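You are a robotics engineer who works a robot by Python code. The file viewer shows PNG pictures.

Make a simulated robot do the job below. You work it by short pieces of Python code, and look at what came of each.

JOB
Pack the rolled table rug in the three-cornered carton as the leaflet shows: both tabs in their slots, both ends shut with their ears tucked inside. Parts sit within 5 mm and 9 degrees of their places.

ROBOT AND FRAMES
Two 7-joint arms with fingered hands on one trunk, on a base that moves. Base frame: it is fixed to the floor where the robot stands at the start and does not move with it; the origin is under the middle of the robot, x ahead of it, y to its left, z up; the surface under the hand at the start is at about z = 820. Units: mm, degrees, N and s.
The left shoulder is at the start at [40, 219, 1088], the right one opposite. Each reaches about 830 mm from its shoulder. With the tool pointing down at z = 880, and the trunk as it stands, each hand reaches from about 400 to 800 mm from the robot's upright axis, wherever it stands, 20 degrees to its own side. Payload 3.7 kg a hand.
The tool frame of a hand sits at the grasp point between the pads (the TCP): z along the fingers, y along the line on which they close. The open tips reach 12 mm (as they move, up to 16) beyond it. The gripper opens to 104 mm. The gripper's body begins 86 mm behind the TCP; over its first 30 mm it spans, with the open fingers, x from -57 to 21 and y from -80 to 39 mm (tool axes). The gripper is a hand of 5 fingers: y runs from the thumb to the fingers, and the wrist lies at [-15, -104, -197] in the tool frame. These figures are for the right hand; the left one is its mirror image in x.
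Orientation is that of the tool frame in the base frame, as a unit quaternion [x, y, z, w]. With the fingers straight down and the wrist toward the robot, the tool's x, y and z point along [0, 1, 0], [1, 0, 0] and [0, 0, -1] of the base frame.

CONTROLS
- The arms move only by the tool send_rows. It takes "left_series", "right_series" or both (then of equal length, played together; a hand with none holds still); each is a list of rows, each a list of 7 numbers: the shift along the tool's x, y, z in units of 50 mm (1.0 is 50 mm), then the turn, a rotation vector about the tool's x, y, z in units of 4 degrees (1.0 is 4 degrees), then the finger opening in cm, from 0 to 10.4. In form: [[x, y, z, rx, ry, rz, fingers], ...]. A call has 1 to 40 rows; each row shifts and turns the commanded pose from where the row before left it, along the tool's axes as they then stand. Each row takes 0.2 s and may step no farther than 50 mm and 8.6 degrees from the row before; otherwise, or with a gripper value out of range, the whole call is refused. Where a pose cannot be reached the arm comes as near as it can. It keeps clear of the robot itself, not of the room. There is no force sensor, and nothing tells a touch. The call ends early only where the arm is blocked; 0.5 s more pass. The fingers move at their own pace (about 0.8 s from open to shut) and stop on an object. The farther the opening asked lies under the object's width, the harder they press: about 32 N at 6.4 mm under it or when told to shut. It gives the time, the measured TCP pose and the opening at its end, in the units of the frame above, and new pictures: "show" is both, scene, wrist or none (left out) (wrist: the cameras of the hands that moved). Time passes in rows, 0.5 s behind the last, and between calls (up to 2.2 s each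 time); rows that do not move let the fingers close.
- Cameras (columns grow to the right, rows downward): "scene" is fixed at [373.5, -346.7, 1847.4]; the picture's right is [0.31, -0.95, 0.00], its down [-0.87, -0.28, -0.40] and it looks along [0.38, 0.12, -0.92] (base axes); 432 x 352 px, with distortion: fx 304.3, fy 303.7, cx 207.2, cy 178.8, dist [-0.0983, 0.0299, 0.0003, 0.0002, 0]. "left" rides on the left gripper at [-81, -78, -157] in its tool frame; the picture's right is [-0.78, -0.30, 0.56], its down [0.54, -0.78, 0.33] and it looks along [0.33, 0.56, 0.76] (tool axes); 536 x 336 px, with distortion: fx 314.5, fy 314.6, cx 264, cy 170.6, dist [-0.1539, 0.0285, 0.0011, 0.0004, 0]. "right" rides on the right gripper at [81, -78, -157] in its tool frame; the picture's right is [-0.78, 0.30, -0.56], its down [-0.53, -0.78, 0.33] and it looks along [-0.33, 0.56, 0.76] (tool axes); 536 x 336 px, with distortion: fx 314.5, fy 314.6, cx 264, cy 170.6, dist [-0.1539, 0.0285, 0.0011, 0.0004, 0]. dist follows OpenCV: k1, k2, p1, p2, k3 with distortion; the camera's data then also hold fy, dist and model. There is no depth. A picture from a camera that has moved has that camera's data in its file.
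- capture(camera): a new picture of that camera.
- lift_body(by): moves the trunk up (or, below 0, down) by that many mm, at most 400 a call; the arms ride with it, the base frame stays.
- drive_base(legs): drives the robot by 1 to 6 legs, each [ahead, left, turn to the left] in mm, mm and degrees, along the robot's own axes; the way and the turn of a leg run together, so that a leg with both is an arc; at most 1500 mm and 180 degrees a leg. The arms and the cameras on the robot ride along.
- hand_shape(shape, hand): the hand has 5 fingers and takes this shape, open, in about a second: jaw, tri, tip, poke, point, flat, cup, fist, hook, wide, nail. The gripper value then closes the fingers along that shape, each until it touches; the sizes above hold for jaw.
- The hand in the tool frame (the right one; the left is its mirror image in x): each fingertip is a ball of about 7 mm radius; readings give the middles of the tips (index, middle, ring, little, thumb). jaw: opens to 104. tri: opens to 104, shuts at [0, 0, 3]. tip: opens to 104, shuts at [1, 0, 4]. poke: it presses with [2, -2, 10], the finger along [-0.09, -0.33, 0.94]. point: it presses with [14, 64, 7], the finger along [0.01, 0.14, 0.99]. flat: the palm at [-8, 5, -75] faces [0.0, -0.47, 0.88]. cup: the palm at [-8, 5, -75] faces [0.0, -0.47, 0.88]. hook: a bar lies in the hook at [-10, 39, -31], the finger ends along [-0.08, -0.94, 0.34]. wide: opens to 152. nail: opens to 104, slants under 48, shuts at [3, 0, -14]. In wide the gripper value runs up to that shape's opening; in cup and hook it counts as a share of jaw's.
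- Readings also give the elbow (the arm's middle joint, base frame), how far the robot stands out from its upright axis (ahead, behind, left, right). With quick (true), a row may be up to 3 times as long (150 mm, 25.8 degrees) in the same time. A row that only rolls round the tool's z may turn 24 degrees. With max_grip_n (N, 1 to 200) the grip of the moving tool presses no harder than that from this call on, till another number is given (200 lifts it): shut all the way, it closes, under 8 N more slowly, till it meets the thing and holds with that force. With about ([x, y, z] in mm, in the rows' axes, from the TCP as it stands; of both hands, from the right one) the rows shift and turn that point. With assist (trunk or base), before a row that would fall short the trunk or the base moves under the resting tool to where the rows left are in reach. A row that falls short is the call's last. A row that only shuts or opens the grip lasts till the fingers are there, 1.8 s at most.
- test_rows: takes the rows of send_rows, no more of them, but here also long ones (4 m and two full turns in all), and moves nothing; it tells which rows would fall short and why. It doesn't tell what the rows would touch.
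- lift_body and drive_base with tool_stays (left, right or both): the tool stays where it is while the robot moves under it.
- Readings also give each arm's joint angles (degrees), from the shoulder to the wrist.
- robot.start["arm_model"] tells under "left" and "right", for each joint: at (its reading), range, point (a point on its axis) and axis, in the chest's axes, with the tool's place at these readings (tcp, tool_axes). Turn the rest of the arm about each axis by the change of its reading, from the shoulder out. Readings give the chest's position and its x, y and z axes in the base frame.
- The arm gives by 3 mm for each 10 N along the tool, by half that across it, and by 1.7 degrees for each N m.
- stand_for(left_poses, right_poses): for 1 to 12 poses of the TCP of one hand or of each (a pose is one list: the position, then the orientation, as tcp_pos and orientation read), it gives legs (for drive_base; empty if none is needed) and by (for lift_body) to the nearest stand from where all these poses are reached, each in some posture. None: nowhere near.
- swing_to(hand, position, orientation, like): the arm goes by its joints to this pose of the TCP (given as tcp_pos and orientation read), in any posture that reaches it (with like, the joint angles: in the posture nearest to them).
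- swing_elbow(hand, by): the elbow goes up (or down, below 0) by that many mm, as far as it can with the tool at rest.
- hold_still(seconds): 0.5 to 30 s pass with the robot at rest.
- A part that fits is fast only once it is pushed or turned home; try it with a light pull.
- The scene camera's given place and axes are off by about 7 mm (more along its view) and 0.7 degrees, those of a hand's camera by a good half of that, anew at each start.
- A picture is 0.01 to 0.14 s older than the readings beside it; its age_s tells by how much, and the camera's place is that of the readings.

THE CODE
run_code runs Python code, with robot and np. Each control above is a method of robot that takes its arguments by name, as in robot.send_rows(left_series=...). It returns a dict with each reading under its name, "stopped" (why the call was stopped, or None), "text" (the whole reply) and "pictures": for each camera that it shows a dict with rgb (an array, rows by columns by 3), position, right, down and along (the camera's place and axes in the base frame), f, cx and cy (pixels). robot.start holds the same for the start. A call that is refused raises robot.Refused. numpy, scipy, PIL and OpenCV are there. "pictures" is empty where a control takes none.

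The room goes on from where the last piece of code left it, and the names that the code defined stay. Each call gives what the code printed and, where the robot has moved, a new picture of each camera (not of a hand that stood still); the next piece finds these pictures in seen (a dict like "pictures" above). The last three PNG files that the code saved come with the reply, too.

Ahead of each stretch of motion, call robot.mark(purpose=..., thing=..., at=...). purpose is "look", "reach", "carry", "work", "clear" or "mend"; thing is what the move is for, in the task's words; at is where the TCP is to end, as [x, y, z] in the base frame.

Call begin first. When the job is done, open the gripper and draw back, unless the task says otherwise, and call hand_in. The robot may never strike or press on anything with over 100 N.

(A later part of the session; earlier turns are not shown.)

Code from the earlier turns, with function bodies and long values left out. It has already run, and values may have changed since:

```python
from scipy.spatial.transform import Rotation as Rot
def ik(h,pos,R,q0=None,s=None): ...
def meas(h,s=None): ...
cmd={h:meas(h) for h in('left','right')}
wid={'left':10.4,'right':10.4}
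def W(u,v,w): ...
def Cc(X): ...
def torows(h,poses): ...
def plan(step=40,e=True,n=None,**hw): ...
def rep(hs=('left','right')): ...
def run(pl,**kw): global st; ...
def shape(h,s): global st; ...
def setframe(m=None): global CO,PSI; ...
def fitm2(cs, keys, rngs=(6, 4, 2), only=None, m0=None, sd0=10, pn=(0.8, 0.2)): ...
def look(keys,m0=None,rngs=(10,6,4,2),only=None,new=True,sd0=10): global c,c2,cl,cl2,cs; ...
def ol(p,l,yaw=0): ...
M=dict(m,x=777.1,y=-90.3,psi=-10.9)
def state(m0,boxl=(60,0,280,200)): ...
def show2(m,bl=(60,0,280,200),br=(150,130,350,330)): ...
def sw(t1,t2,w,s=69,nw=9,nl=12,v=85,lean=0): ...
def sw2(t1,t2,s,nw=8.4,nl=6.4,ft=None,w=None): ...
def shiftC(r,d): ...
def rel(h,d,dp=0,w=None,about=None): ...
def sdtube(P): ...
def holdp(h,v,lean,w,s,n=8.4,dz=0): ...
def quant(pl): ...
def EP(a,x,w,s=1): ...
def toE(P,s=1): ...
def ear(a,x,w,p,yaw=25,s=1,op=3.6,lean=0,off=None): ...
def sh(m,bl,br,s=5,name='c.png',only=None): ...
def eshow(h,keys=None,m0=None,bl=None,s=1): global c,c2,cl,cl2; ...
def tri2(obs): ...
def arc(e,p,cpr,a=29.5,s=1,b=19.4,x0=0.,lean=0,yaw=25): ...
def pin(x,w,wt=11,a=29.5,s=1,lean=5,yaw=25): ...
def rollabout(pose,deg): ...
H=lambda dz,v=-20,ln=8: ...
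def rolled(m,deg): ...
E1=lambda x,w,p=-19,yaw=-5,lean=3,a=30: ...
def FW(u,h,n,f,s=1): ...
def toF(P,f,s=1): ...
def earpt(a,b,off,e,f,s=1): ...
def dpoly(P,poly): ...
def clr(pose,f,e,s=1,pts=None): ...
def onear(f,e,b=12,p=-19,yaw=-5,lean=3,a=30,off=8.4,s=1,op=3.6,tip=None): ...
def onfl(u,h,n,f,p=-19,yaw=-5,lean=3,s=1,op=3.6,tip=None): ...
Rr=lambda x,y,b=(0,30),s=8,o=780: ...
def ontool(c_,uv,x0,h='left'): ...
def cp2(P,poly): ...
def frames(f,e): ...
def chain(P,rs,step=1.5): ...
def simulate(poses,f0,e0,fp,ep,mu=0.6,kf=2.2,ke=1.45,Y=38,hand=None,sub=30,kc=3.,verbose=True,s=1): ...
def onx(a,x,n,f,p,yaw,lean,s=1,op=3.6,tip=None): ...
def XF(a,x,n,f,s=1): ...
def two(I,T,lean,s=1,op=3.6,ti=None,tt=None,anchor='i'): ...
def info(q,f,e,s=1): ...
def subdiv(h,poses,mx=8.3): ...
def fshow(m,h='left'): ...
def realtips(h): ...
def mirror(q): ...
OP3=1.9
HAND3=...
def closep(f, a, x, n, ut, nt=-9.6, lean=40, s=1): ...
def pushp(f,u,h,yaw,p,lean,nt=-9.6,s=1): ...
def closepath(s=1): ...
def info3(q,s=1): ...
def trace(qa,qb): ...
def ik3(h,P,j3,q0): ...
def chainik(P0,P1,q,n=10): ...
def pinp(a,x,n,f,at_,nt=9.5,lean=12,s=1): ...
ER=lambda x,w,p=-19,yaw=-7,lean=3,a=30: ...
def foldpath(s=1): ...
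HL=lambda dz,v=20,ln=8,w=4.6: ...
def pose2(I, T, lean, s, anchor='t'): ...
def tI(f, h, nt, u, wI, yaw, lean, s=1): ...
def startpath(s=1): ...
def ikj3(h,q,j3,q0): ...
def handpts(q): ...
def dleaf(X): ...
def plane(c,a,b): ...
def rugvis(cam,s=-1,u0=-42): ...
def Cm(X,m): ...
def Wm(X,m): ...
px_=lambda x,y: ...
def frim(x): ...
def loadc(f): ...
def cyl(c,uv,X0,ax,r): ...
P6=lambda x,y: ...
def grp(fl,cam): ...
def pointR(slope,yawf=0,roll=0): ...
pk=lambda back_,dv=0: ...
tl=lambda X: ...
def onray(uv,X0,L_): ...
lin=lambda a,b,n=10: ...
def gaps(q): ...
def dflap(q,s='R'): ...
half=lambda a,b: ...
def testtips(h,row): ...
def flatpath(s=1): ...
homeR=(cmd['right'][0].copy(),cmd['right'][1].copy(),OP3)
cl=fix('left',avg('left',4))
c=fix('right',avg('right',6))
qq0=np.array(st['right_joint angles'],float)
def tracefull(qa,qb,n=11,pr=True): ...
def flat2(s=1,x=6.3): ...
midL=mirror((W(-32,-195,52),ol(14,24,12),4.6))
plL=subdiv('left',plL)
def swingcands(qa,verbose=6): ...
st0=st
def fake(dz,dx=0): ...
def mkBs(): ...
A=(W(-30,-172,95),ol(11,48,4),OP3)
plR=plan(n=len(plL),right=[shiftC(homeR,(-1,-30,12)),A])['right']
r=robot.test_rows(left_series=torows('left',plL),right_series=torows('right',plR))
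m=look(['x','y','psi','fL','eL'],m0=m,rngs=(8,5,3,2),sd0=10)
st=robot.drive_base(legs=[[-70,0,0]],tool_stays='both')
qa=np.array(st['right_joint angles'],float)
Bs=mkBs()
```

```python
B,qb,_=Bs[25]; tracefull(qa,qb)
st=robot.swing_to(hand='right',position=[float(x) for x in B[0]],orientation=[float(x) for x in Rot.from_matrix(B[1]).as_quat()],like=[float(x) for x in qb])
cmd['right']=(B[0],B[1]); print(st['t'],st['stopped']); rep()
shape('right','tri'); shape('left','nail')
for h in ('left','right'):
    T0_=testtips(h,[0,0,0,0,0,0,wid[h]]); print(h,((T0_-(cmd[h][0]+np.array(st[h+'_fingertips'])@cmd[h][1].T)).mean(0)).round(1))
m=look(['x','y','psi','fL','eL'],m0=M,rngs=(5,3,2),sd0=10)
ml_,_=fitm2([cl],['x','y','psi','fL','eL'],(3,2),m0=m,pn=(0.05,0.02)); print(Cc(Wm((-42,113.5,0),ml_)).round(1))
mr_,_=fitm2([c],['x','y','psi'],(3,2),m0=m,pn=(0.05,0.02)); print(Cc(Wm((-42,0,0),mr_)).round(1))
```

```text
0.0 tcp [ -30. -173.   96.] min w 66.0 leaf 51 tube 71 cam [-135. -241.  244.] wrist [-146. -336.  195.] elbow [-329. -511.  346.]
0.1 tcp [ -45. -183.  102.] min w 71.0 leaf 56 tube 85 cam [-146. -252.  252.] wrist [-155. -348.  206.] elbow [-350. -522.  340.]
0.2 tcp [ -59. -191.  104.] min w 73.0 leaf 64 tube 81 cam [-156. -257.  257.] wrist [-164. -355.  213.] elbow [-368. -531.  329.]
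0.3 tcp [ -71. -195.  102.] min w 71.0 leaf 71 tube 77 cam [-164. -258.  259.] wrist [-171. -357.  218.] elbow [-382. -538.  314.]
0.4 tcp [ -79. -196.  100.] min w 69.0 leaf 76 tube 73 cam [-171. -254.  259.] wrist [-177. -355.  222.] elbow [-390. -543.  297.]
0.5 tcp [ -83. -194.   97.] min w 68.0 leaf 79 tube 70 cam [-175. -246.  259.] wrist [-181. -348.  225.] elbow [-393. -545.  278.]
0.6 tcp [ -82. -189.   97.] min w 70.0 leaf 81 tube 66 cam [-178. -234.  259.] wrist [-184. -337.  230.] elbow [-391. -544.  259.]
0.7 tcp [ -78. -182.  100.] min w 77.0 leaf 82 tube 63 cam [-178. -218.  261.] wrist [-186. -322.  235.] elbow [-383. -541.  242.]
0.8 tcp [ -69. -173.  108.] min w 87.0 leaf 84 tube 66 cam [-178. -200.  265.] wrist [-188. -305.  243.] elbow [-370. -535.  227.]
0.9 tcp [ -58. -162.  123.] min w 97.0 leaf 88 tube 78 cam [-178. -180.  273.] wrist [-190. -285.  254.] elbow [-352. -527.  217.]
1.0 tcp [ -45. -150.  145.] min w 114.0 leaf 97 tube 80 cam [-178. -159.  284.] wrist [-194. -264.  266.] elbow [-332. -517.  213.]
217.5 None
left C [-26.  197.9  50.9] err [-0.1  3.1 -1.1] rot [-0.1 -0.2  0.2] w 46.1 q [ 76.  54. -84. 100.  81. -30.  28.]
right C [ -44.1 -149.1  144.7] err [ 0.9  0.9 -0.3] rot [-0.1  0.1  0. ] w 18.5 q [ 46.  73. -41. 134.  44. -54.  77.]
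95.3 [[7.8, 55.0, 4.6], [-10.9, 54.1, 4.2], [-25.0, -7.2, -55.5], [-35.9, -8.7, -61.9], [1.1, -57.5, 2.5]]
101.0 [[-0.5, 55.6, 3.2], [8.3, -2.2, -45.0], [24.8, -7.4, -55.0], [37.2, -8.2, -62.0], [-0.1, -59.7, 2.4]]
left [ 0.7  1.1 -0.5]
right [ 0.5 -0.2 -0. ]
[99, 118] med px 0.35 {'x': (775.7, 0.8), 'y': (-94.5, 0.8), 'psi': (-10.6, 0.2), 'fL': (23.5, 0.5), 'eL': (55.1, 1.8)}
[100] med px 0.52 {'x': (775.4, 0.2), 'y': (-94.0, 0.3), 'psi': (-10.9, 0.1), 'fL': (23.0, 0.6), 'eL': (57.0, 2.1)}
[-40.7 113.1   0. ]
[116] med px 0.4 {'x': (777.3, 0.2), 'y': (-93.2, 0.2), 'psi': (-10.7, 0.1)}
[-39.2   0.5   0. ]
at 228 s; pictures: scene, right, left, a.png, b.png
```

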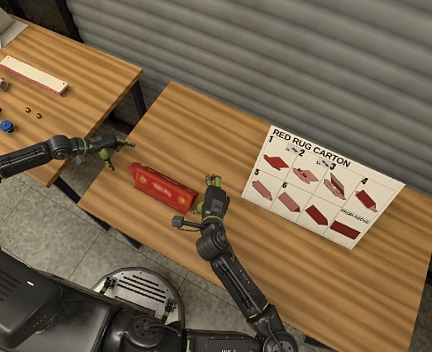

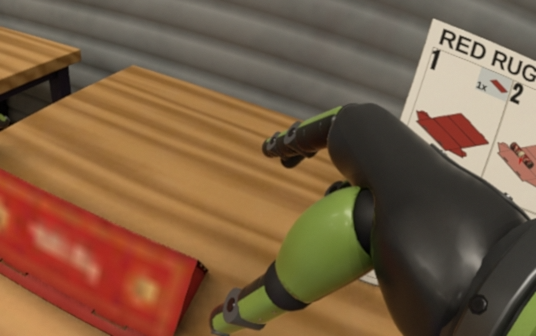

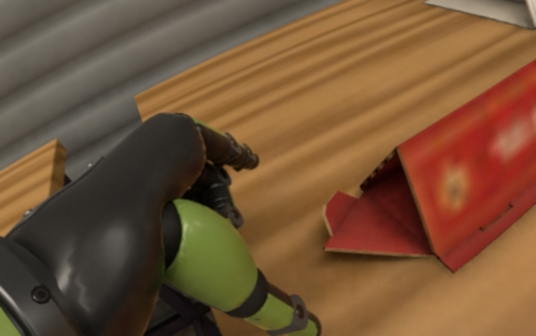

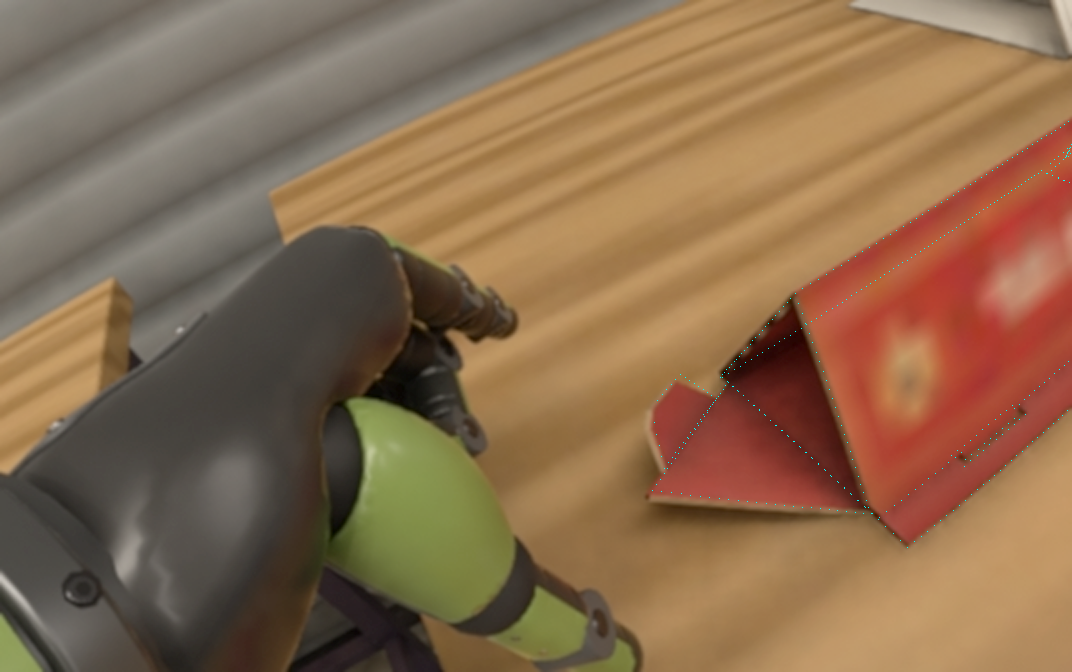

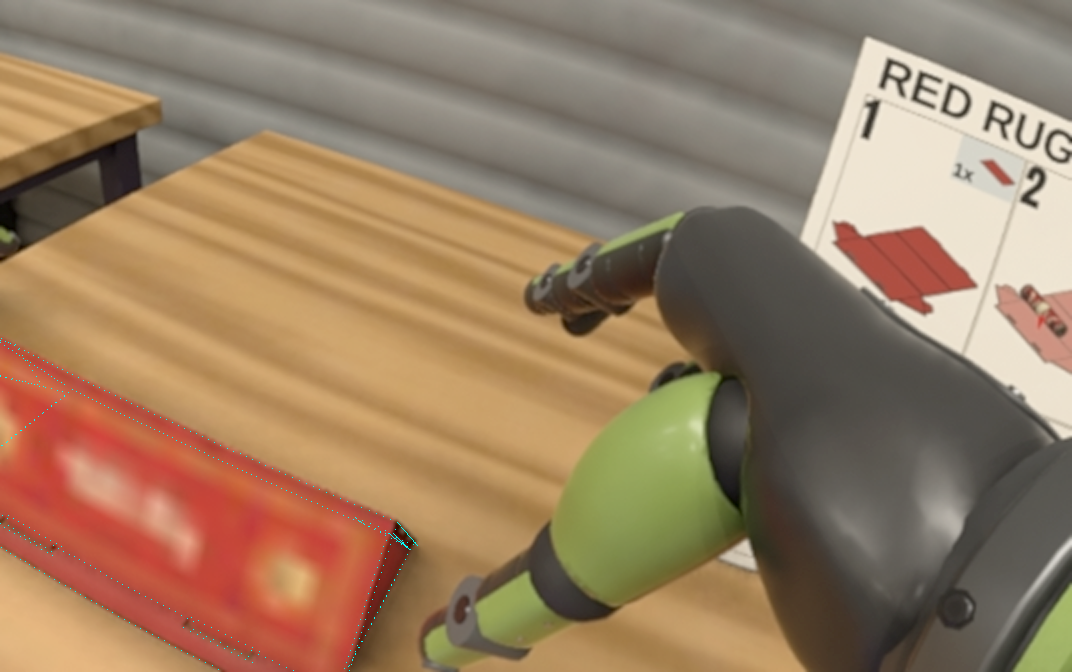

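```python
M.update(x=776.0,y=-93.9,psi=-10.8,fL=23.3,eL=57); setframe(M)
cmd['left']=(cmd['left'][0]+np.array([0.7,1.0,-0.6]),cmd['left'][1]); cmd['right']=(cmd['right'][0]+np.array([0.3,-0.2,0]),cmd['right'][1])
def flatL(x=6.3,s=1):
    return [tI(23,76,-13,-43,24,12,24,s),tI(23,60,-9.8,-42,22,14,25,s),tI(28,56,-9.6,-41.5,26,20,28,s),closep(34,30,16,3.5,54,lean=30,s=s),closep(38,31,12.5,7,53.5,lean=32,s=s),closep(41.5,31.5,9.3,9.3,53,lean=33.5,s=s),closep(45,32,x+.4,10.5,52,lean=35,s=s),
      closep(48,33,x,11,51,lean=38,s=s),closep(53,33,x,11,50,lean=40,s=s),closep(58,33,x,11,49,lean=42,s=s),closep(62,33.5,x+.2,10.5,48,lean=44,s=s),
      pushp(66,-44,46.5,-30,12,46,s=s),pushp(71,-44,45,-22,11,48,s=s),pushp(77,-44,43.5,-13,11,50,s=s),pushp(83,-44,42,-5,11,52,s=s),pushp(88,-44,41,2,10,53,s=s),pushp(92,-44,40,7,10,54,s=s)]
cL=flatL(5.8)
for q in cL[:7]: info3(q,1)
log=simulate(cL,23.3,57,23.3,57,hand=HAND3,s=1)
hR=lambda dz,v=-5:shiftC(holdp('right',v,8,4.6,62,dz=dz),(1.0,0,0))
h30,h12,h0_,hp_=hR(42,-22),hR(14),hR(0),hR(-8)
pr=plan(step=32,right=[h30,h12])['right']; pr=[(p[0],p[1],4.6) for p in subdiv('right',pr)]+[hR(5),hR(-2),hR(-6),hp_]
n=len(pr); pl_=plan(n=n-2,left=[shiftC(cL[0],(0,0,1))])['left']; pl_=[(p[0],p[1],OP3) for p in pl_]; pl_+=[pl_[-1]]*2
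print([Cc(q[0]).round().astype(int).tolist() for q in pr]); print([Cc(q[0]).round().astype(int).tolist() for q in pl_])
r=robot.test_rows(left_series=torows('left',pl_),right_series=torows('right',pr)); print(r['text'][:300])
sv=cmd['left']; cmd['left']=pl_[-1][:2]; Pc=subdiv('left',cL[1:]); cmd['left']=sv
print(robot.test_rows(left_series=torows('left',pl_+Pc))['text'][:200])
```

```text
yaw -12 pitch 10 idx [-11. 179.  24.] th [-43. 186.  19.] tube gap {'idx': 58, 'th': 69, 'mid': 82, 'ring': 99} table gap {'idx': 17, 'th': 10, 'mid': 34, 'ring': 33} cam [-132.  190.  167.]
yaw -14 pitch 12 idx [-11. 162.  22.] th [-42. 170.  15.] tube gap {'idx': 41, 'th': 55, 'mid': 65, 'ring': 83} table gap {'idx': 15, 'th': 7, 'mid': 31, 'ring': 30} cam [-136.  182.  161.]
yaw -20 pitch 13 idx [-11. 153.  26.] th [-41. 165.  19.] tube gap {'idx': 33, 'th': 50, 'mid': 59, 'ring': 76} table gap {'idx': 19, 'th': 10, 'mid': 34, 'ring': 32} cam [-134.  195.  163.]
yaw -25 pitch 13 idx [-11. 147.  30.] th [-40. 161.  23.] tube gap {'idx': 27, 'th': 45, 'mid': 54, 'ring': 70} table gap {'idx': 23, 'th': 14, 'mid': 37, 'ring': 35} cam [-126.  204.  168.]
yaw -31 pitch 16 idx [-15. 142.  35.] th [-42. 159.  26.] tube gap {'idx': 21, 'th': 43, 'mid': 49, 'ring': 66} table gap {'idx': 28, 'th': 17, 'mid': 40, 'ring': 37} cam [-126.  219.  166.]
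yaw -36 pitch 16 idx [-18. 138.  38.] th [-43. 157.  29.] tube gap {'idx': 16, 'th': 41, 'mid': 45, 'ring': 60} table gap {'idx': 31, 'th': 20, 'mid': 43, 'ring': 39} cam [-120.  229.  167.]
yaw -39 pitch 16 idx [-21. 134.  39.] th [-45. 154.  31.] tube gap {'idx': 12, 'th': 37, 'mid': 40, 'ring': 56} table gap {'idx': 32, 'th': 22, 'mid': 44, 'ring': 40} cam [-114.  232.  170.]
0 f 23 e 57 rest 23 57 A: dv 22.4 D 4.1  
1 f 23 e 57 rest 23 57 A: dv 22.4 D 4.1  th-flap:1 th-ear:4
2 f 27 e 57 rest 23 57 A: dv 20.3 D 5.0  idx-ear:5 th-flap:0.2N([-41.0, 57.0], 'slip') th-ear:2
3 f 33 e 57 rest 23 57 A: dv 17.1 D 6.1  idx-ear:3 th-flap:0.5N([-40.0, 54.0], 'slip') th-ear:1
4 f 37 e 63 rest 23 57 A: dv 13.3 D 5.4  idx-ear:0.9N([31.0, 12.0], '') th-flap:0.2N([-42.0, 54.0], '') th-ear:2
5 f 41 e 78 rest 23 57 A: dv 8.1 D 2.2  idx-flap:6 idx-ear:3.1N([31.0, 11.0], '') th-flap:0 th-ear:4
6 f 45 e 91 rest 23 57 A: dv 4.0 D -1.5  idx-flap:5 idx-ear:5.4N([32.0, 10.0], '') th-flap:1 th-ear:5
7 f 48 e 93 rest 23 57 A: dv 2.1 D -2.0  idx-flap:5 idx-ear:5.5N([33.0, 11.0], '') th-flap:0
8 f 51 e 91 rest 23 57 A: dv 0.1 D -1.1 ('end', np.float64(5.8)) idx-flap:6 idx-ear:7.4N([33.0, 12.0], '') th-flap:2.0N([-46.0, 50.0], '') th-ear:6
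9 f 56 e 81 rest 23 57 A: dv -1.7 D 2.1 ('OUT', np.float64(4.4)) idx-ear:13.3N([33.0, 13.0], '') th-flap:3.1N([-46.0, 49.0], '')
10 f 60 e 77 rest 23 57 A: dv -3.9 D 3.2 ('OUT', np.float64(8.3)) idx-flap:6 idx-ear:15.0N([33.0, 13.0], '') th-flap:2.1N([-47.0, 48.0], '')
11 f 66 e 64 rest 28 57 A: dv -5.1 D 7.1 ('OUT', np.float64(6.7)) idx-ear:6.2N([32.0, 13.0], '') th-flap:0.5N([-44.0, 47.0], 'slip')
12 f 69 e 55 rest 31 57 A: dv -5.4 D 9.4 ('end', np.float64(9.5)) idx-ear:2.6N([31.0, 13.0], '') th-flap:5.0N([-44.0, 45.0], 'slip')
13 f 74 e 36 rest 36 57 A: dv -4.0 D 13.1 ('end', np.float64(12.9)) idx-ear:1.9N([32.0, 13.0], '') th-flap:6.9N([-44.0, 44.0], 'slip')
14 f 82 e 33 rest 44 57 A: dv -8.4 D 13.3 ('OUT', np.float64(14.1)) idx-ear:4 th-flap:2.3N([-44.0, 42.0], '')
15 f 87 e 32 rest 49 57 A: dv -11.4 D 13.2 ('OUT', np.float64(14.1)) th-flap:2.7N([-44.0, 41.0], '')
16 f 91 e 31 rest 53 57 A: dv -13.7 D 13.0 ('OUT', np.float64(14.3)) th-flap:3.0N([-44.0, 40.0], '')
d 54.7 [-51.1 -22.8  91.2] pitch 26.6
d 54.7 [-51.1  -5.8  63.2] pitch 26.6
d 54.7 [-51.1  -5.8  49.2] pitch 26.6
d 54.7 [-51.1  -5.8  41.2] pitch 26.6
d 54.7 [-51.1  -5.8  54.2] pitch 26.6
d 54.7 [-51.1  -5.8  47.2] pitch 26.6
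d 54.7 [-51.1  -5.8  43.2] pitch 26.6
[[-47, -135, 144], [-48, -112, 141], [-49, -85, 132], [-50, -61, 120], [-50, -41, 106], [-50, -23, 91], [-50, -11, 75], [-50, -6, 63], [-50, -6, 54], [-50, -6, 47], [-50, -6, 43], [-50, -6, 41]]
[[-27, 195, 49], [-27, 193, 45], [-27, 191, 40], [-26, 189, 35], [-26, 187, 30], [-26, 185, 25], [-26, 183, 20], [-25, 181, 15], [-25, 179, 11], [-25, 178, 8], [-25, 178, 8], [-25, 178, 8]]
every row is in reach
left fingertips at the last pose, as now bent (base frame): [[836.0, 63.0, 834.0], [786.0, 115.0, 864.0], [790.0, 132.0, 864.0], [793.0, 145.0, 866.0], [732.0, 107.0, 814.0]]
right fingertips at the last pose, as now bent (base frame): [[778.0, -90.0, 882.0], [778.0, -107.0, 88
every row is in reach
left fingertips at the last pose, as now bent (base frame): [[828.0, 13.0, 861.0], [768.0, 62.0, 872.0], [768.0, 78.0, 863.0], [768.0, 90.0, 858.0], [715.0, 20.0, 841.0]]
at 232 s; pictures: scene
```

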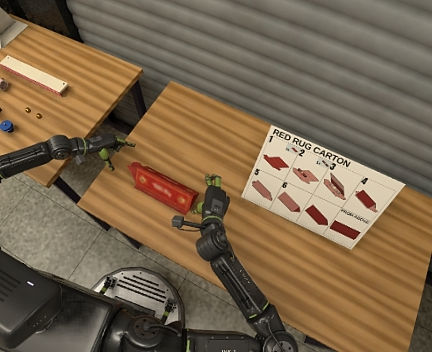

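```python
robot.mark(purpose='reach',thing='carton (hold) and left end flap',at=[float(x) for x in pl_[-1][0]])
run({'left':pl_,'right':pr},max_grip_n=30)
print(realtips('left').tolist())
m=look(['x','y','psi','fL','eL'],m0=M,rngs=(5,3,2),sd0=10); fshow(m,'left')
ml_,_=fitm2([cl],['x','y','psi','fL','eL'],(3,2),m0=m,pn=(0.05,0.02)); print(Cc(Wm((-42,113.5,0),ml_)).round(1))
mr_,_=fitm2([c],['x','y','psi'],(3,2),m0=m,pn=(0.05,0.02)); print(Cc(Wm((-42,113.5,0),mr_)).round(1))
```

```text
t 235.9 stopped None
left C [-24.8 177.2   9.3] err [ 0.3 -0.8  1. ] rot [-0.1 -0.4 -0. ] w 19.0 q [ 72.  49. -86.  96.  76. -30.  33.]
right C [-51.3  -4.4  46. ] err [-1.2  1.4  4.8] rot [-0.1 -0.3 -0.2] w 46.6 q [ 52.  30. -72. 125.  -3. -96.  83.]
[[-2.8, 17.2, -13.5], [9.2, -3.8, -46.3], [25.1, -6.8, -54.3], [37.3, -7.7, -61.4], [-1.9, -16.6, -14.5]]
[80, 93] med px 0.39 {'x': (775.9, 0.8), 'y': (-93.8, 0.7), 'psi': (-10.9, 0.2), 'fL': (22.7, 0.3), 'eL': (59.5, 2.0)}
boxes (210, 150, 340, 290) (4, 71, 104, 176)
[-3.1, 17.1, -13.6] [-1.8, -17.3, -14.8] a,x,n [[50.8, 28.5, -2.9], [71.9, 2.7, -11.6]]
[81] med px 0.39 {'x': (775.3, 0.3), 'y': (-93.7, 0.3), 'psi': (-10.8, 0.2), 'fL': (23.4, 0.5), 'eL': (56.8, 1.9)}
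[-42.6 113.6   0. ]
[93] med px 0.51 {'x': (777.4, 0.2), 'y': (-93.5, 0.2), 'psi': (-11.1, 0.1)}
[-40.  114.4   0. ]
at 236 s; pictures: scene, right, left, a.png, b.png, c.png
```

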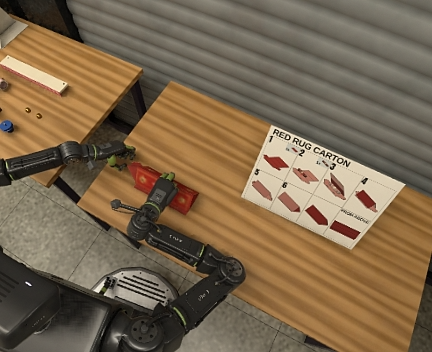

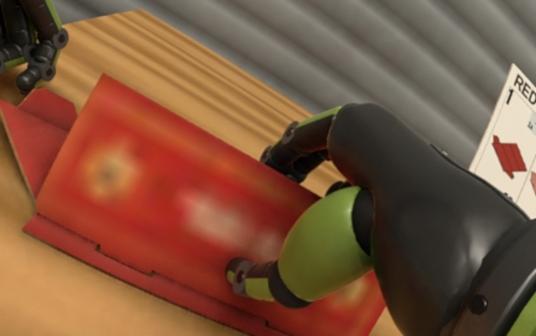

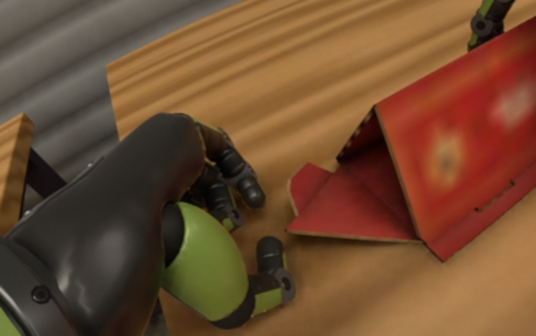

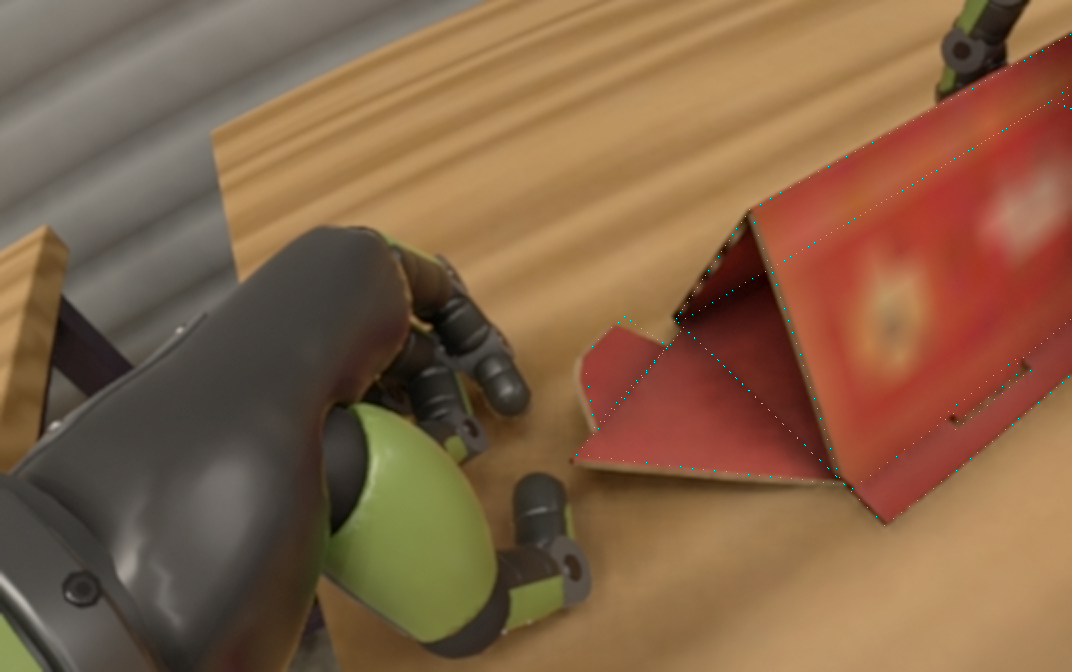

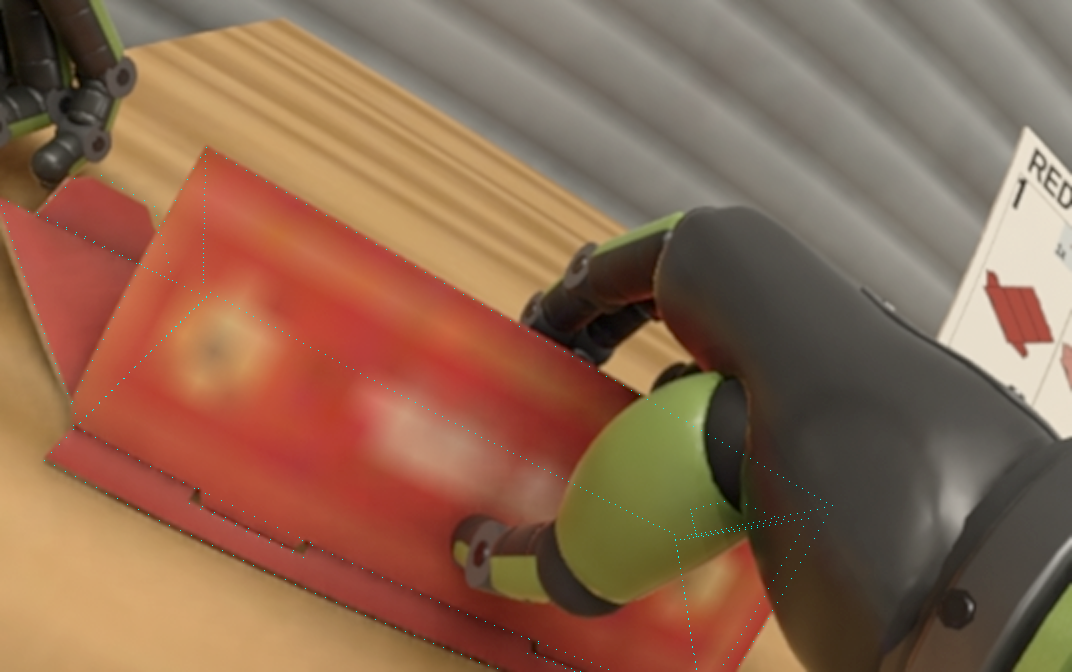

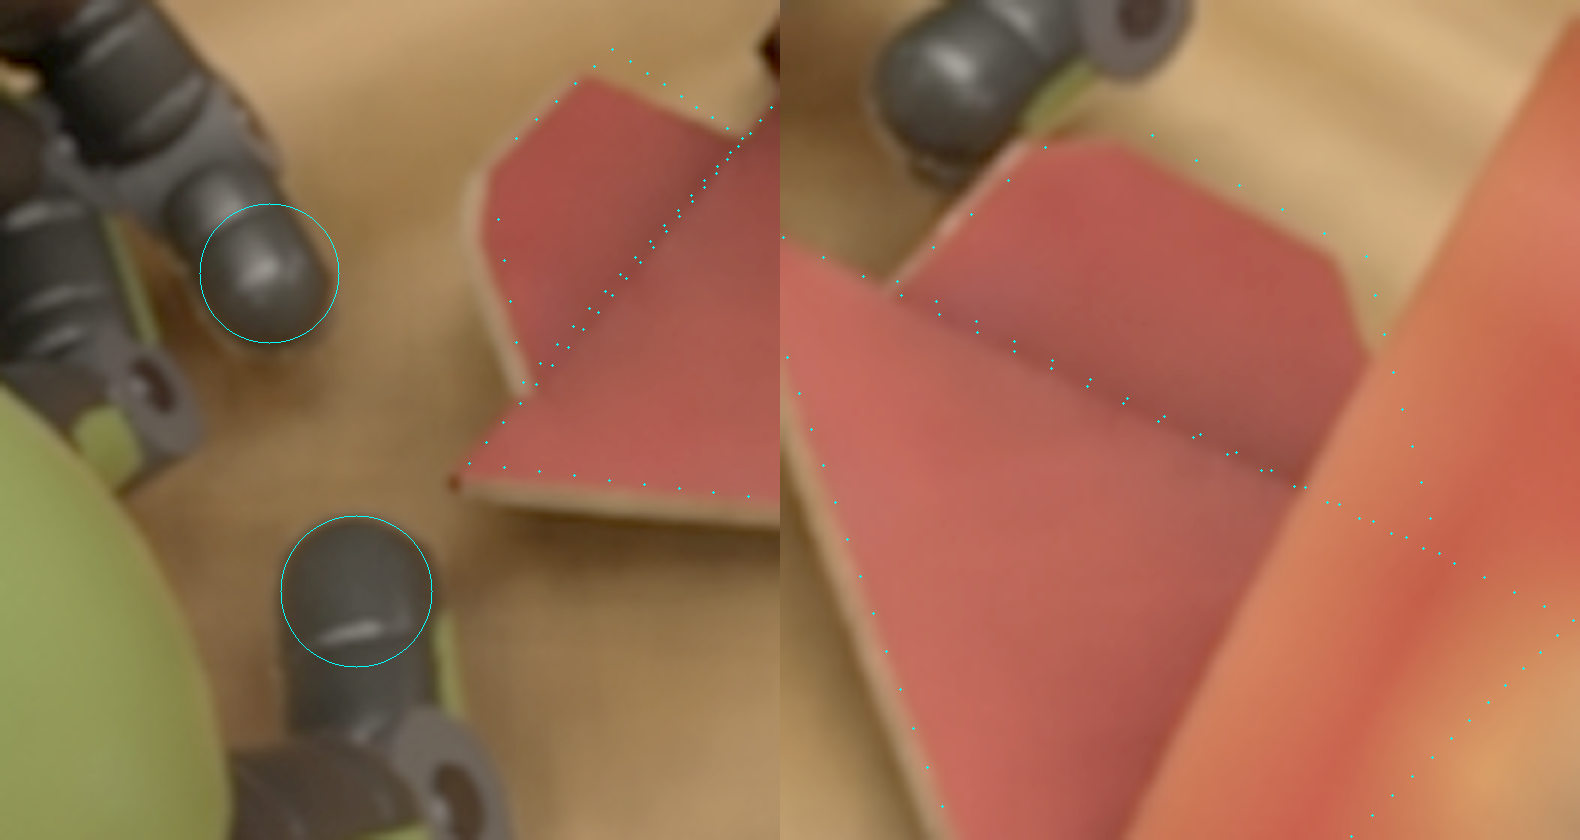

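```python
COR=np.array([-1.4,0.4,-0.7])
p1=[half(cL[0],cL[1]),cL[1],cL[2],closep(33,30,16,3.5,54,lean=30,s=1),closep(36.5,31,12.5,7,53.5,lean=32,s=1),closep(39,31.5,9.3,9.3,53,lean=33.5,s=1),closep(41,32,6.3,10.5,52.5,lean=35,s=1)]
P=subdiv('left',[shiftC(q,COR) for q in p1]); print(len(P))
r=robot.test_rows(left_series=torows('left',P)); assert 'every row is in reach' in r['text'], r['text']
robot.mark(purpose='work',thing='left end flap and its ear',at=[float(x) for x in cL[-1][0]])
run({'left':P})
print(realtips('left').tolist())
m=dict(M); m.update(fL=42,eL=98)
m=look(['x','y','psi','fL','eL'],m0=m,rngs=(5,3,2),sd0=10); fshow(m,'left')
```

```text
7
t 237.8 stopped None
left C [-33.9 140.2  19.2] err [ 1.   1.  -0.4] rot [-0.6 -0.4  0.4] w 20.3 q [ 62.  38. -68.  73. 127. -51. -34.]
[[-1.3, 17.4, -13.7], [9.7, -3.5, -46.6], [25.5, -6.6, -54.6], [37.4, -8.0, -62.2], [-1.2, -17.7, -14.6]]
[95, 80] med px 0.35 {'x': (776.1, 0.8), 'y': (-92.8, 0.7), 'psi': (-8.7, 0.2), 'fL': (46.3, 0.5), 'eL': (80.8, 2.1)}
boxes (210, 150, 340, 290) (8, 72, 108, 177)
[-1.9, 18.7, -14.6] [-2.2, -18.9, -15.0] a,x,n [[32.1, 8.2, 5.8], [52.1, -12.8, -18.2]]
at 238 s; pictures: scene, left, a.png, b.png, c.png
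```

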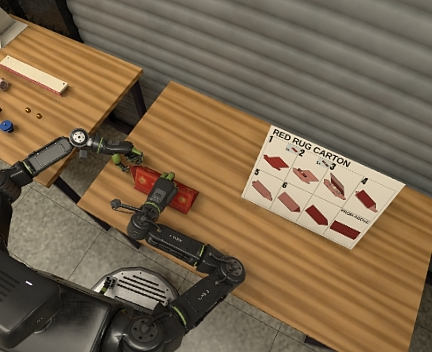

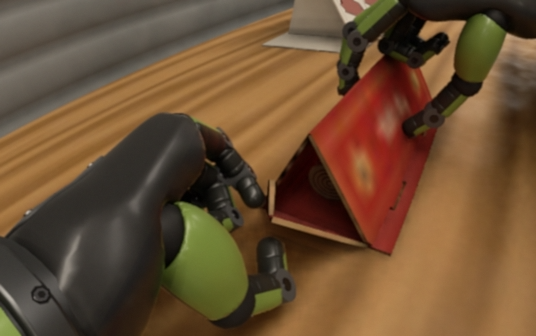

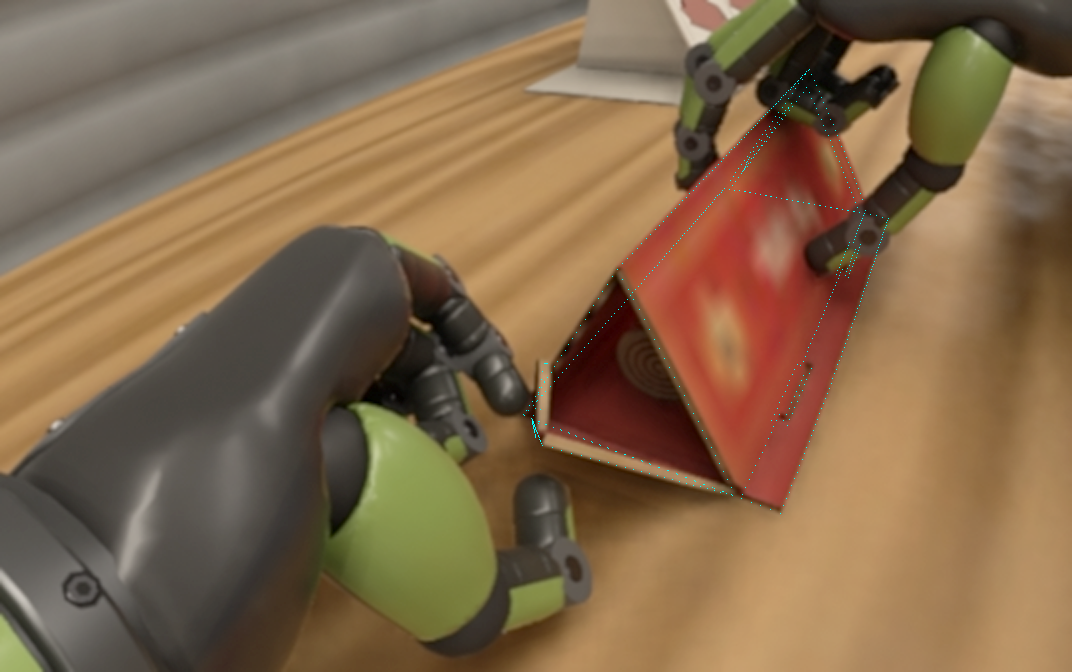

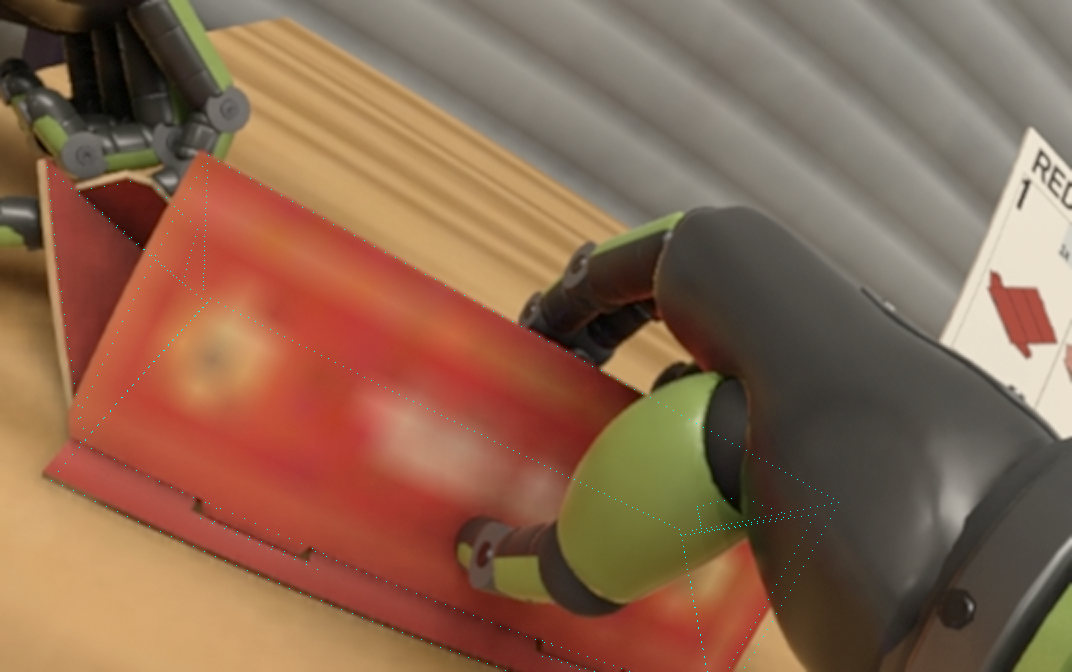

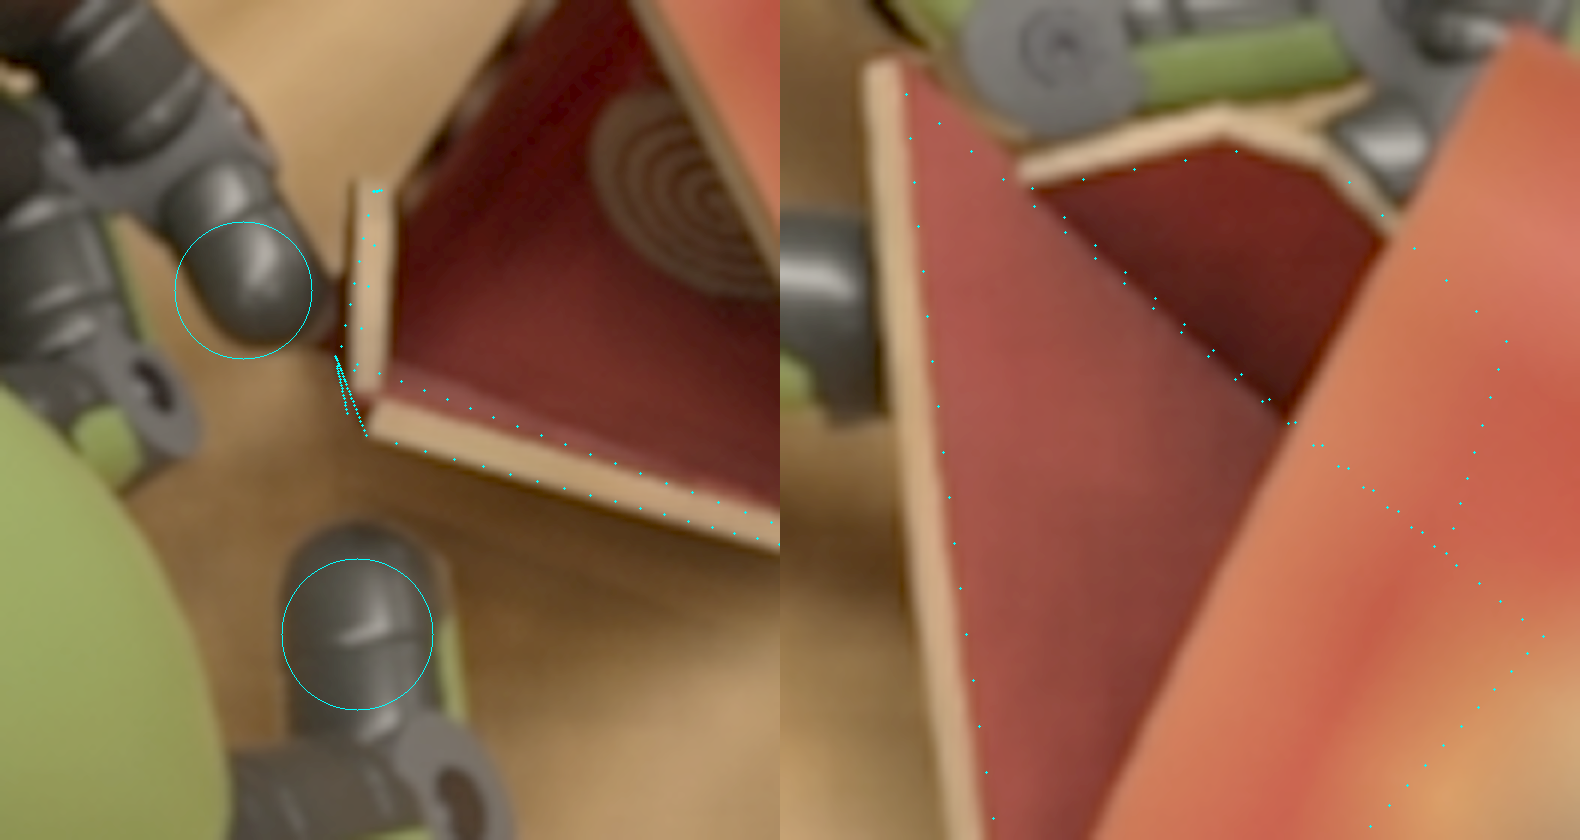

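```python
m=look(['x','y','psi','fL','eL'],m0=m,rngs=(3,2),sd0=10,new=False)
ml_,_=fitm2([cl],['x','y','psi','fL','eL'],(3,2),m0=m,pn=(0.05,0.02)); print(Cc(Wm((-42,113.5,0),ml_)).round(1))
M.update(x=m['x'],y=m['y'],psi=m['psi']); setframe(M); fshow(m,'left')
pm,Rm=meas('left'); curq=(pm,Rm,OP3)
def hipath(xe=5.0,f0=39):
    return [closep(f0,32,15,7.5,53,lean=33,s=1),closep(f0,32,18.5,9,53,lean=33,s=1),closep(f0,32,18,10.2,53,lean=33,s=1),closep(f0,32,15,10.6,53,lean=33,s=1),closep(f0,32,12,11.2,53,lean=33.5,s=1),closep(f0+.5,32,9,11.8,53,lean=34,s=1),closep(f0+1,32,6.8,12.3,52.5,lean=35,s=1),closep(f0+2,32,xe,12.6,52.5,lean=36,s=1)]
def entry(xe=5.0):
    return [closep(45,32.5,xe,12.6,52,lean=37,s=1),closep(49,33,xe,12.6,51,lean=38,s=1),closep(53,33,xe,12.4,50,lean=40,s=1),closep(58,33.5,xe+.2,12,49,lean=42,s=1),closep(62,34,xe+.6,11,48,lean=44,s=1)]
for ke,kf in ((1.45,2.2),(2.2,1.6)):
    print(ke,kf); log=simulate([curq]+hipath(4.5)+entry(4.5),46,81,23.3,57,hand=HAND3,s=1,ke=ke,kf=kf)
for q in hipath()+entry(): info3(q,1)
```

```text
[98, 62] med px 0.37 {'x': (775.2, 0.8), 'y': (-93.5, 0.7), 'psi': (-8.6, 0.2), 'fL': (47.2, 0.5), 'eL': (77.8, 2.6)}
[106] med px 0.48 {'x': (776.2, 0.2), 'y': (-93.1, 0.3), 'psi': (-8.4, 0.1), 'fL': (55.1, 1.0), 'eL': (77.8, 10.0)}
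[-46.8 112.5   0. ]
boxes (210, 150, 340, 290) (3, 77, 103, 182)
[-1.9, 18.7, -14.6] [-2.2, -18.9, -15.0] a,x,n [[29.4, 13.7, 4.8], [49.3, -6.3, -20.0]]
1.45 2.2
0 f 38 e 72 rest 23 57 A: dv 11.2 D 3.6  idx-ear:1.5N([30.0, 14.0], '') th-flap:1 th-ear:1
1 f 38 e 57 rest 23 57 A: dv 14.2 D 6.8  idx-ear:0 th-flap:0.7N([-40.0, 53.0], 'slip') th-ear:2
2 f 38 e 57 rest 23 57 A: dv 14.2 D 6.8  idx-ear:2 th-flap:0.7N([-36.0, 53.0], '') th-ear:0
3 f 38 e 57 rest 23 57 A: dv 14.2 D 6.8  idx-ear:1 th-flap:0.7N([-36.0, 53.0], '') th-ear:0
4 f 38 e 62 rest 23 57 A: dv 13.1 D 5.9  idx-ear:0.5N([32.0, 17.0], 'slip') th-flap:0.7N([-38.0, 53.0], 'slip') th-ear:1
5 f 38 e 71 rest 23 57 A: dv 11.2 D 3.6  idx-ear:1.7N([32.0, 15.0], 'slip') th-flap:0.8N([-40.0, 53.0], '') th-ear:1
6 f 38 e 82 rest 23 57 A: dv 9.2 D 0.8  idx-ear:3.2N([32.0, 14.0], '') th-flap:1.4N([-41.0, 53.0], '') th-ear:2
7 f 39 e 90 rest 23 57 A: dv 7.7 D -1.6  idx-ear:4.2N([32.0, 13.0], '') th-flap:1.5N([-43.0, 53.0], '') th-ear:3
8 f 40 e 99 rest 23 61 A: dv 6.2 D -4.4  idx-ear:5.1N([32.0, 13.0], '') th-flap:1.6N([-44.0, 53.0], '') th-ear:4
9 f 44 e 100 rest 23 62 A: dv 3.8 D -4.2  idx-ear:5.1N([32.0, 12.0], '') th-flap:1.4N([-45.0, 52.0], '') th-ear:4
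10 f 48 e 100 rest 23 62 A: dv 1.5 D -4.0  idx-ear:5.0N([33.0, 13.0], '') th-flap:1.3N([-45.0, 51.0], '') th-ear:5
11 f 52 e 100 rest 23 62 A: dv -0.8 D -3.9  idx-ear:5.1N([33.0, 12.0], '') th-flap:1.3N([-46.0, 50.0], '') th-ear:6
12 f 57 e 99 rest 23 62 A: dv -3.6 D -3.7  idx-ear:5.1N([33.0, 12.0], '') th-flap:1.9N([-47.0, 49.0], '')
13 f 60 e 98 rest 23 62 A: dv -5.7 D -3.2  idx-flap:6 idx-ear:5.2N([34.0, 12.0], '') th-flap:2.9N([-48.0, 48.0], '')
2.2 1.6
0 f 39 e 70 rest 23 57 A: dv 11.2 D 4.0  idx-ear:2.2N([30.0, 14.0], '') th-flap:1 th-ear:2
1 f 38 e 57 rest 23 57 A: dv 14.2 D 6.8  idx-ear:0 th-flap:0.5N([-40.0, 53.0], 'slip') th-ear:2
2 f 38 e 57 rest 23 57 A: dv 14.2 D 6.8  idx-ear:2 th-flap:0.5N([-36.0, 53.0], '') th-ear:0
3 f 38 e 57 rest 23 57 A: dv 14.2 D 6.8  idx-ear:1 th-flap:0.5N([-36.0, 53.0], '') th-ear:0
4 f 38 e 62 rest 23 57 A: dv 13.1 D 5.9  idx-ear:0.7N([32.0, 17.0], 'slip') th-flap:0.5N([-38.0, 53.0], 'slip') th-ear:1
5 f 38 e 71 rest 23 57 A: dv 11.3 D 3.9  idx-ear:2.4N([32.0, 15.0], 'slip') th-flap:0.7N([-40.0, 53.0], '') th-ear:1
6 f 38 e 81 rest 23 57 A: dv 9.4 D 1.3  idx-ear:4.5N([32.0, 14.0], '') th-flap:1.4N([-41.0, 53.0], '') th-ear:2
7 f 39 e 88 rest 23 57 A: dv 8.0 D -0.9  idx-ear:5.8N([32.0, 13.0], '') th-flap:1.6N([-43.0, 53.0], '') th-ear:3
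8 f 40 e 96 rest 23 58 A: dv 6.5 D -3.4  idx-ear:7.1N([32.0, 13.0], '') th-flap:1.8N([-44.0, 53.0], '') th-ear:4
9 f 44 e 96 rest 23 58 A: dv 4.2 D -3.2  idx-ear:7.6N([32.0, 13.0], '') th-flap:1.8N([-45.0, 52.0], '') th-ear:4
10 f 48 e 96 rest 23 58 A: dv 1.8 D -3.0  idx-ear:7.5N([33.0, 13.0], '') th-flap:1.5N([-45.0, 51.0], '') th-ear:5
11 f 52 e 96 rest 23 59 A: dv -0.6 D -2.9  idx-ear:7.6N([33.0, 13.0], '') th-flap:1.5N([-46.0, 50.0], '') th-ear:6
12 f 57 e 96 rest 23 59 A: dv -3.4 D -2.6 ('in', np.float64(0.0)) idx-ear:7.5N([33.0, 13.0], '') th-flap:1.8N([-47.0, 49.0], '')
13 f 60 e 95 rest 23 59 A: dv -5.6 D -2.5 ('in', np.float64(0.7)) idx-flap:6 idx-ear:6.8N([34.0, 12.0], 'slip') th-flap:2.8N([-48.0, 48.0], 'slip')
yaw -28 pitch 19 idx [-13. 143.  37.] th [-40. 158.  27.] tube gap {'idx': 23, 'th': 42, 'mid': 51, 'ring': 67} table gap {'idx': 30, 'th': 17, 'mid': 42, 'ring': 38} cam [-133.  220.  160.]
yaw -28 pitch 23 idx [-10. 143.  39.] th [-36. 158.  27.] tube gap {'idx': 24, 'th': 40, 'mid': 52, 'ring': 69} table gap {'idx': 32, 'th': 15, 'mid': 43, 'ring': 39} cam [-137.  224.  152.]
yaw -30 pitch 25 idx [-10. 142.  40.] th [-36. 158.  27.] tube gap {'idx': 23, 'th': 40, 'mid': 52, 'ring': 68} table gap {'idx': 33, 'th': 14, 'mid': 44, 'ring': 40} cam [-137.  230.  149.]
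yaw -33 pitch 23 idx [-13. 141.  40.] th [-38. 158.  27.] tube gap {'idx': 21, 'th': 41, 'mid': 50, 'ring': 66} table gap {'idx': 32, 'th': 15, 'mid': 43, 'ring': 39} cam [-133.  233.  151.]
yaw -36 pitch 23 idx [-16. 139.  39.] th [-40. 158.  27.] tube gap {'idx': 19, 'th': 42, 'mid': 48, 'ring': 63} table gap {'idx': 32, 'th': 15, 'mid': 43, 'ring': 39} cam [-128.  239.  153.]
yaw -40 pitch 21 idx [-18. 138.  39.] th [-41. 158.  27.] tube gap {'idx': 16, 'th': 42, 'mid': 45, 'ring': 60} table gap {'idx': 32, 'th': 16, 'mid': 42, 'ring': 38} cam [-122.  243.  156.]
yaw -42 pitch 21 idx [-20. 136.  39.] th [-43. 157.  27.] tube gap {'idx': 14, 'th': 41, 'mid': 43, 'ring': 58} table gap {'idx': 32, 'th': 16, 'mid': 42, 'ring': 38} cam [-117.  247.  156.]
yaw -44 pitch 20 idx [-22. 135.  39.] th [-44. 157.  28.] tube gap {'idx': 12, 'th': 40, 'mid': 40, 'ring': 55} table gap {'idx': 32, 'th': 17, 'mid': 42, 'ring': 37} cam [-111.  249.  159.]
yaw -44 pitch 18 idx [-22. 132.  41.] th [-44. 154.  31.] tube gap {'idx': 10, 'th': 37, 'mid': 39, 'ring': 53} table gap {'idx': 34, 'th': 21, 'mid': 44, 'ring': 39} cam [-107.  245.  165.]
yaw -43 pitch 17 idx [-22. 130.  43.] th [-45. 152.  33.] tube gap {'idx': 8, 'th': 34, 'mid': 37, 'ring': 52} table gap {'idx': 35, 'th': 23, 'mid': 45, 'ring': 40} cam [-106.  242.  168.]
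yaw -42 pitch 16 idx [-22. 127.  44.] th [-45. 149.  35.] tube gap {'idx': 6, 'th': 31, 'mid': 35, 'ring': 49} table gap {'idx': 36, 'th': 26, 'mid': 46, 'ring': 40} cam [-101.  240.  172.]
yaw -40 pitch 14 idx [-22. 124.  45.] th [-46. 145.  37.] tube gap {'idx': 3, 'th': 27, 'mid': 32, 'ring': 47} table gap {'idx': 38, 'th': 28, 'mid': 46, 'ring': 40} cam [-98. 237. 175.]
yaw -37 pitch 14 idx [-22. 122.  46.] th [-47. 142.  39.] tube gap {'idx': 1, 'th': 23, 'mid': 31, 'ring': 45} table gap {'idx': 39, 'th': 30, 'mid': 46, 'ring': 40} cam [-98. 234. 177.]
at 238 s; pictures: a.png, b.png, c.png
```

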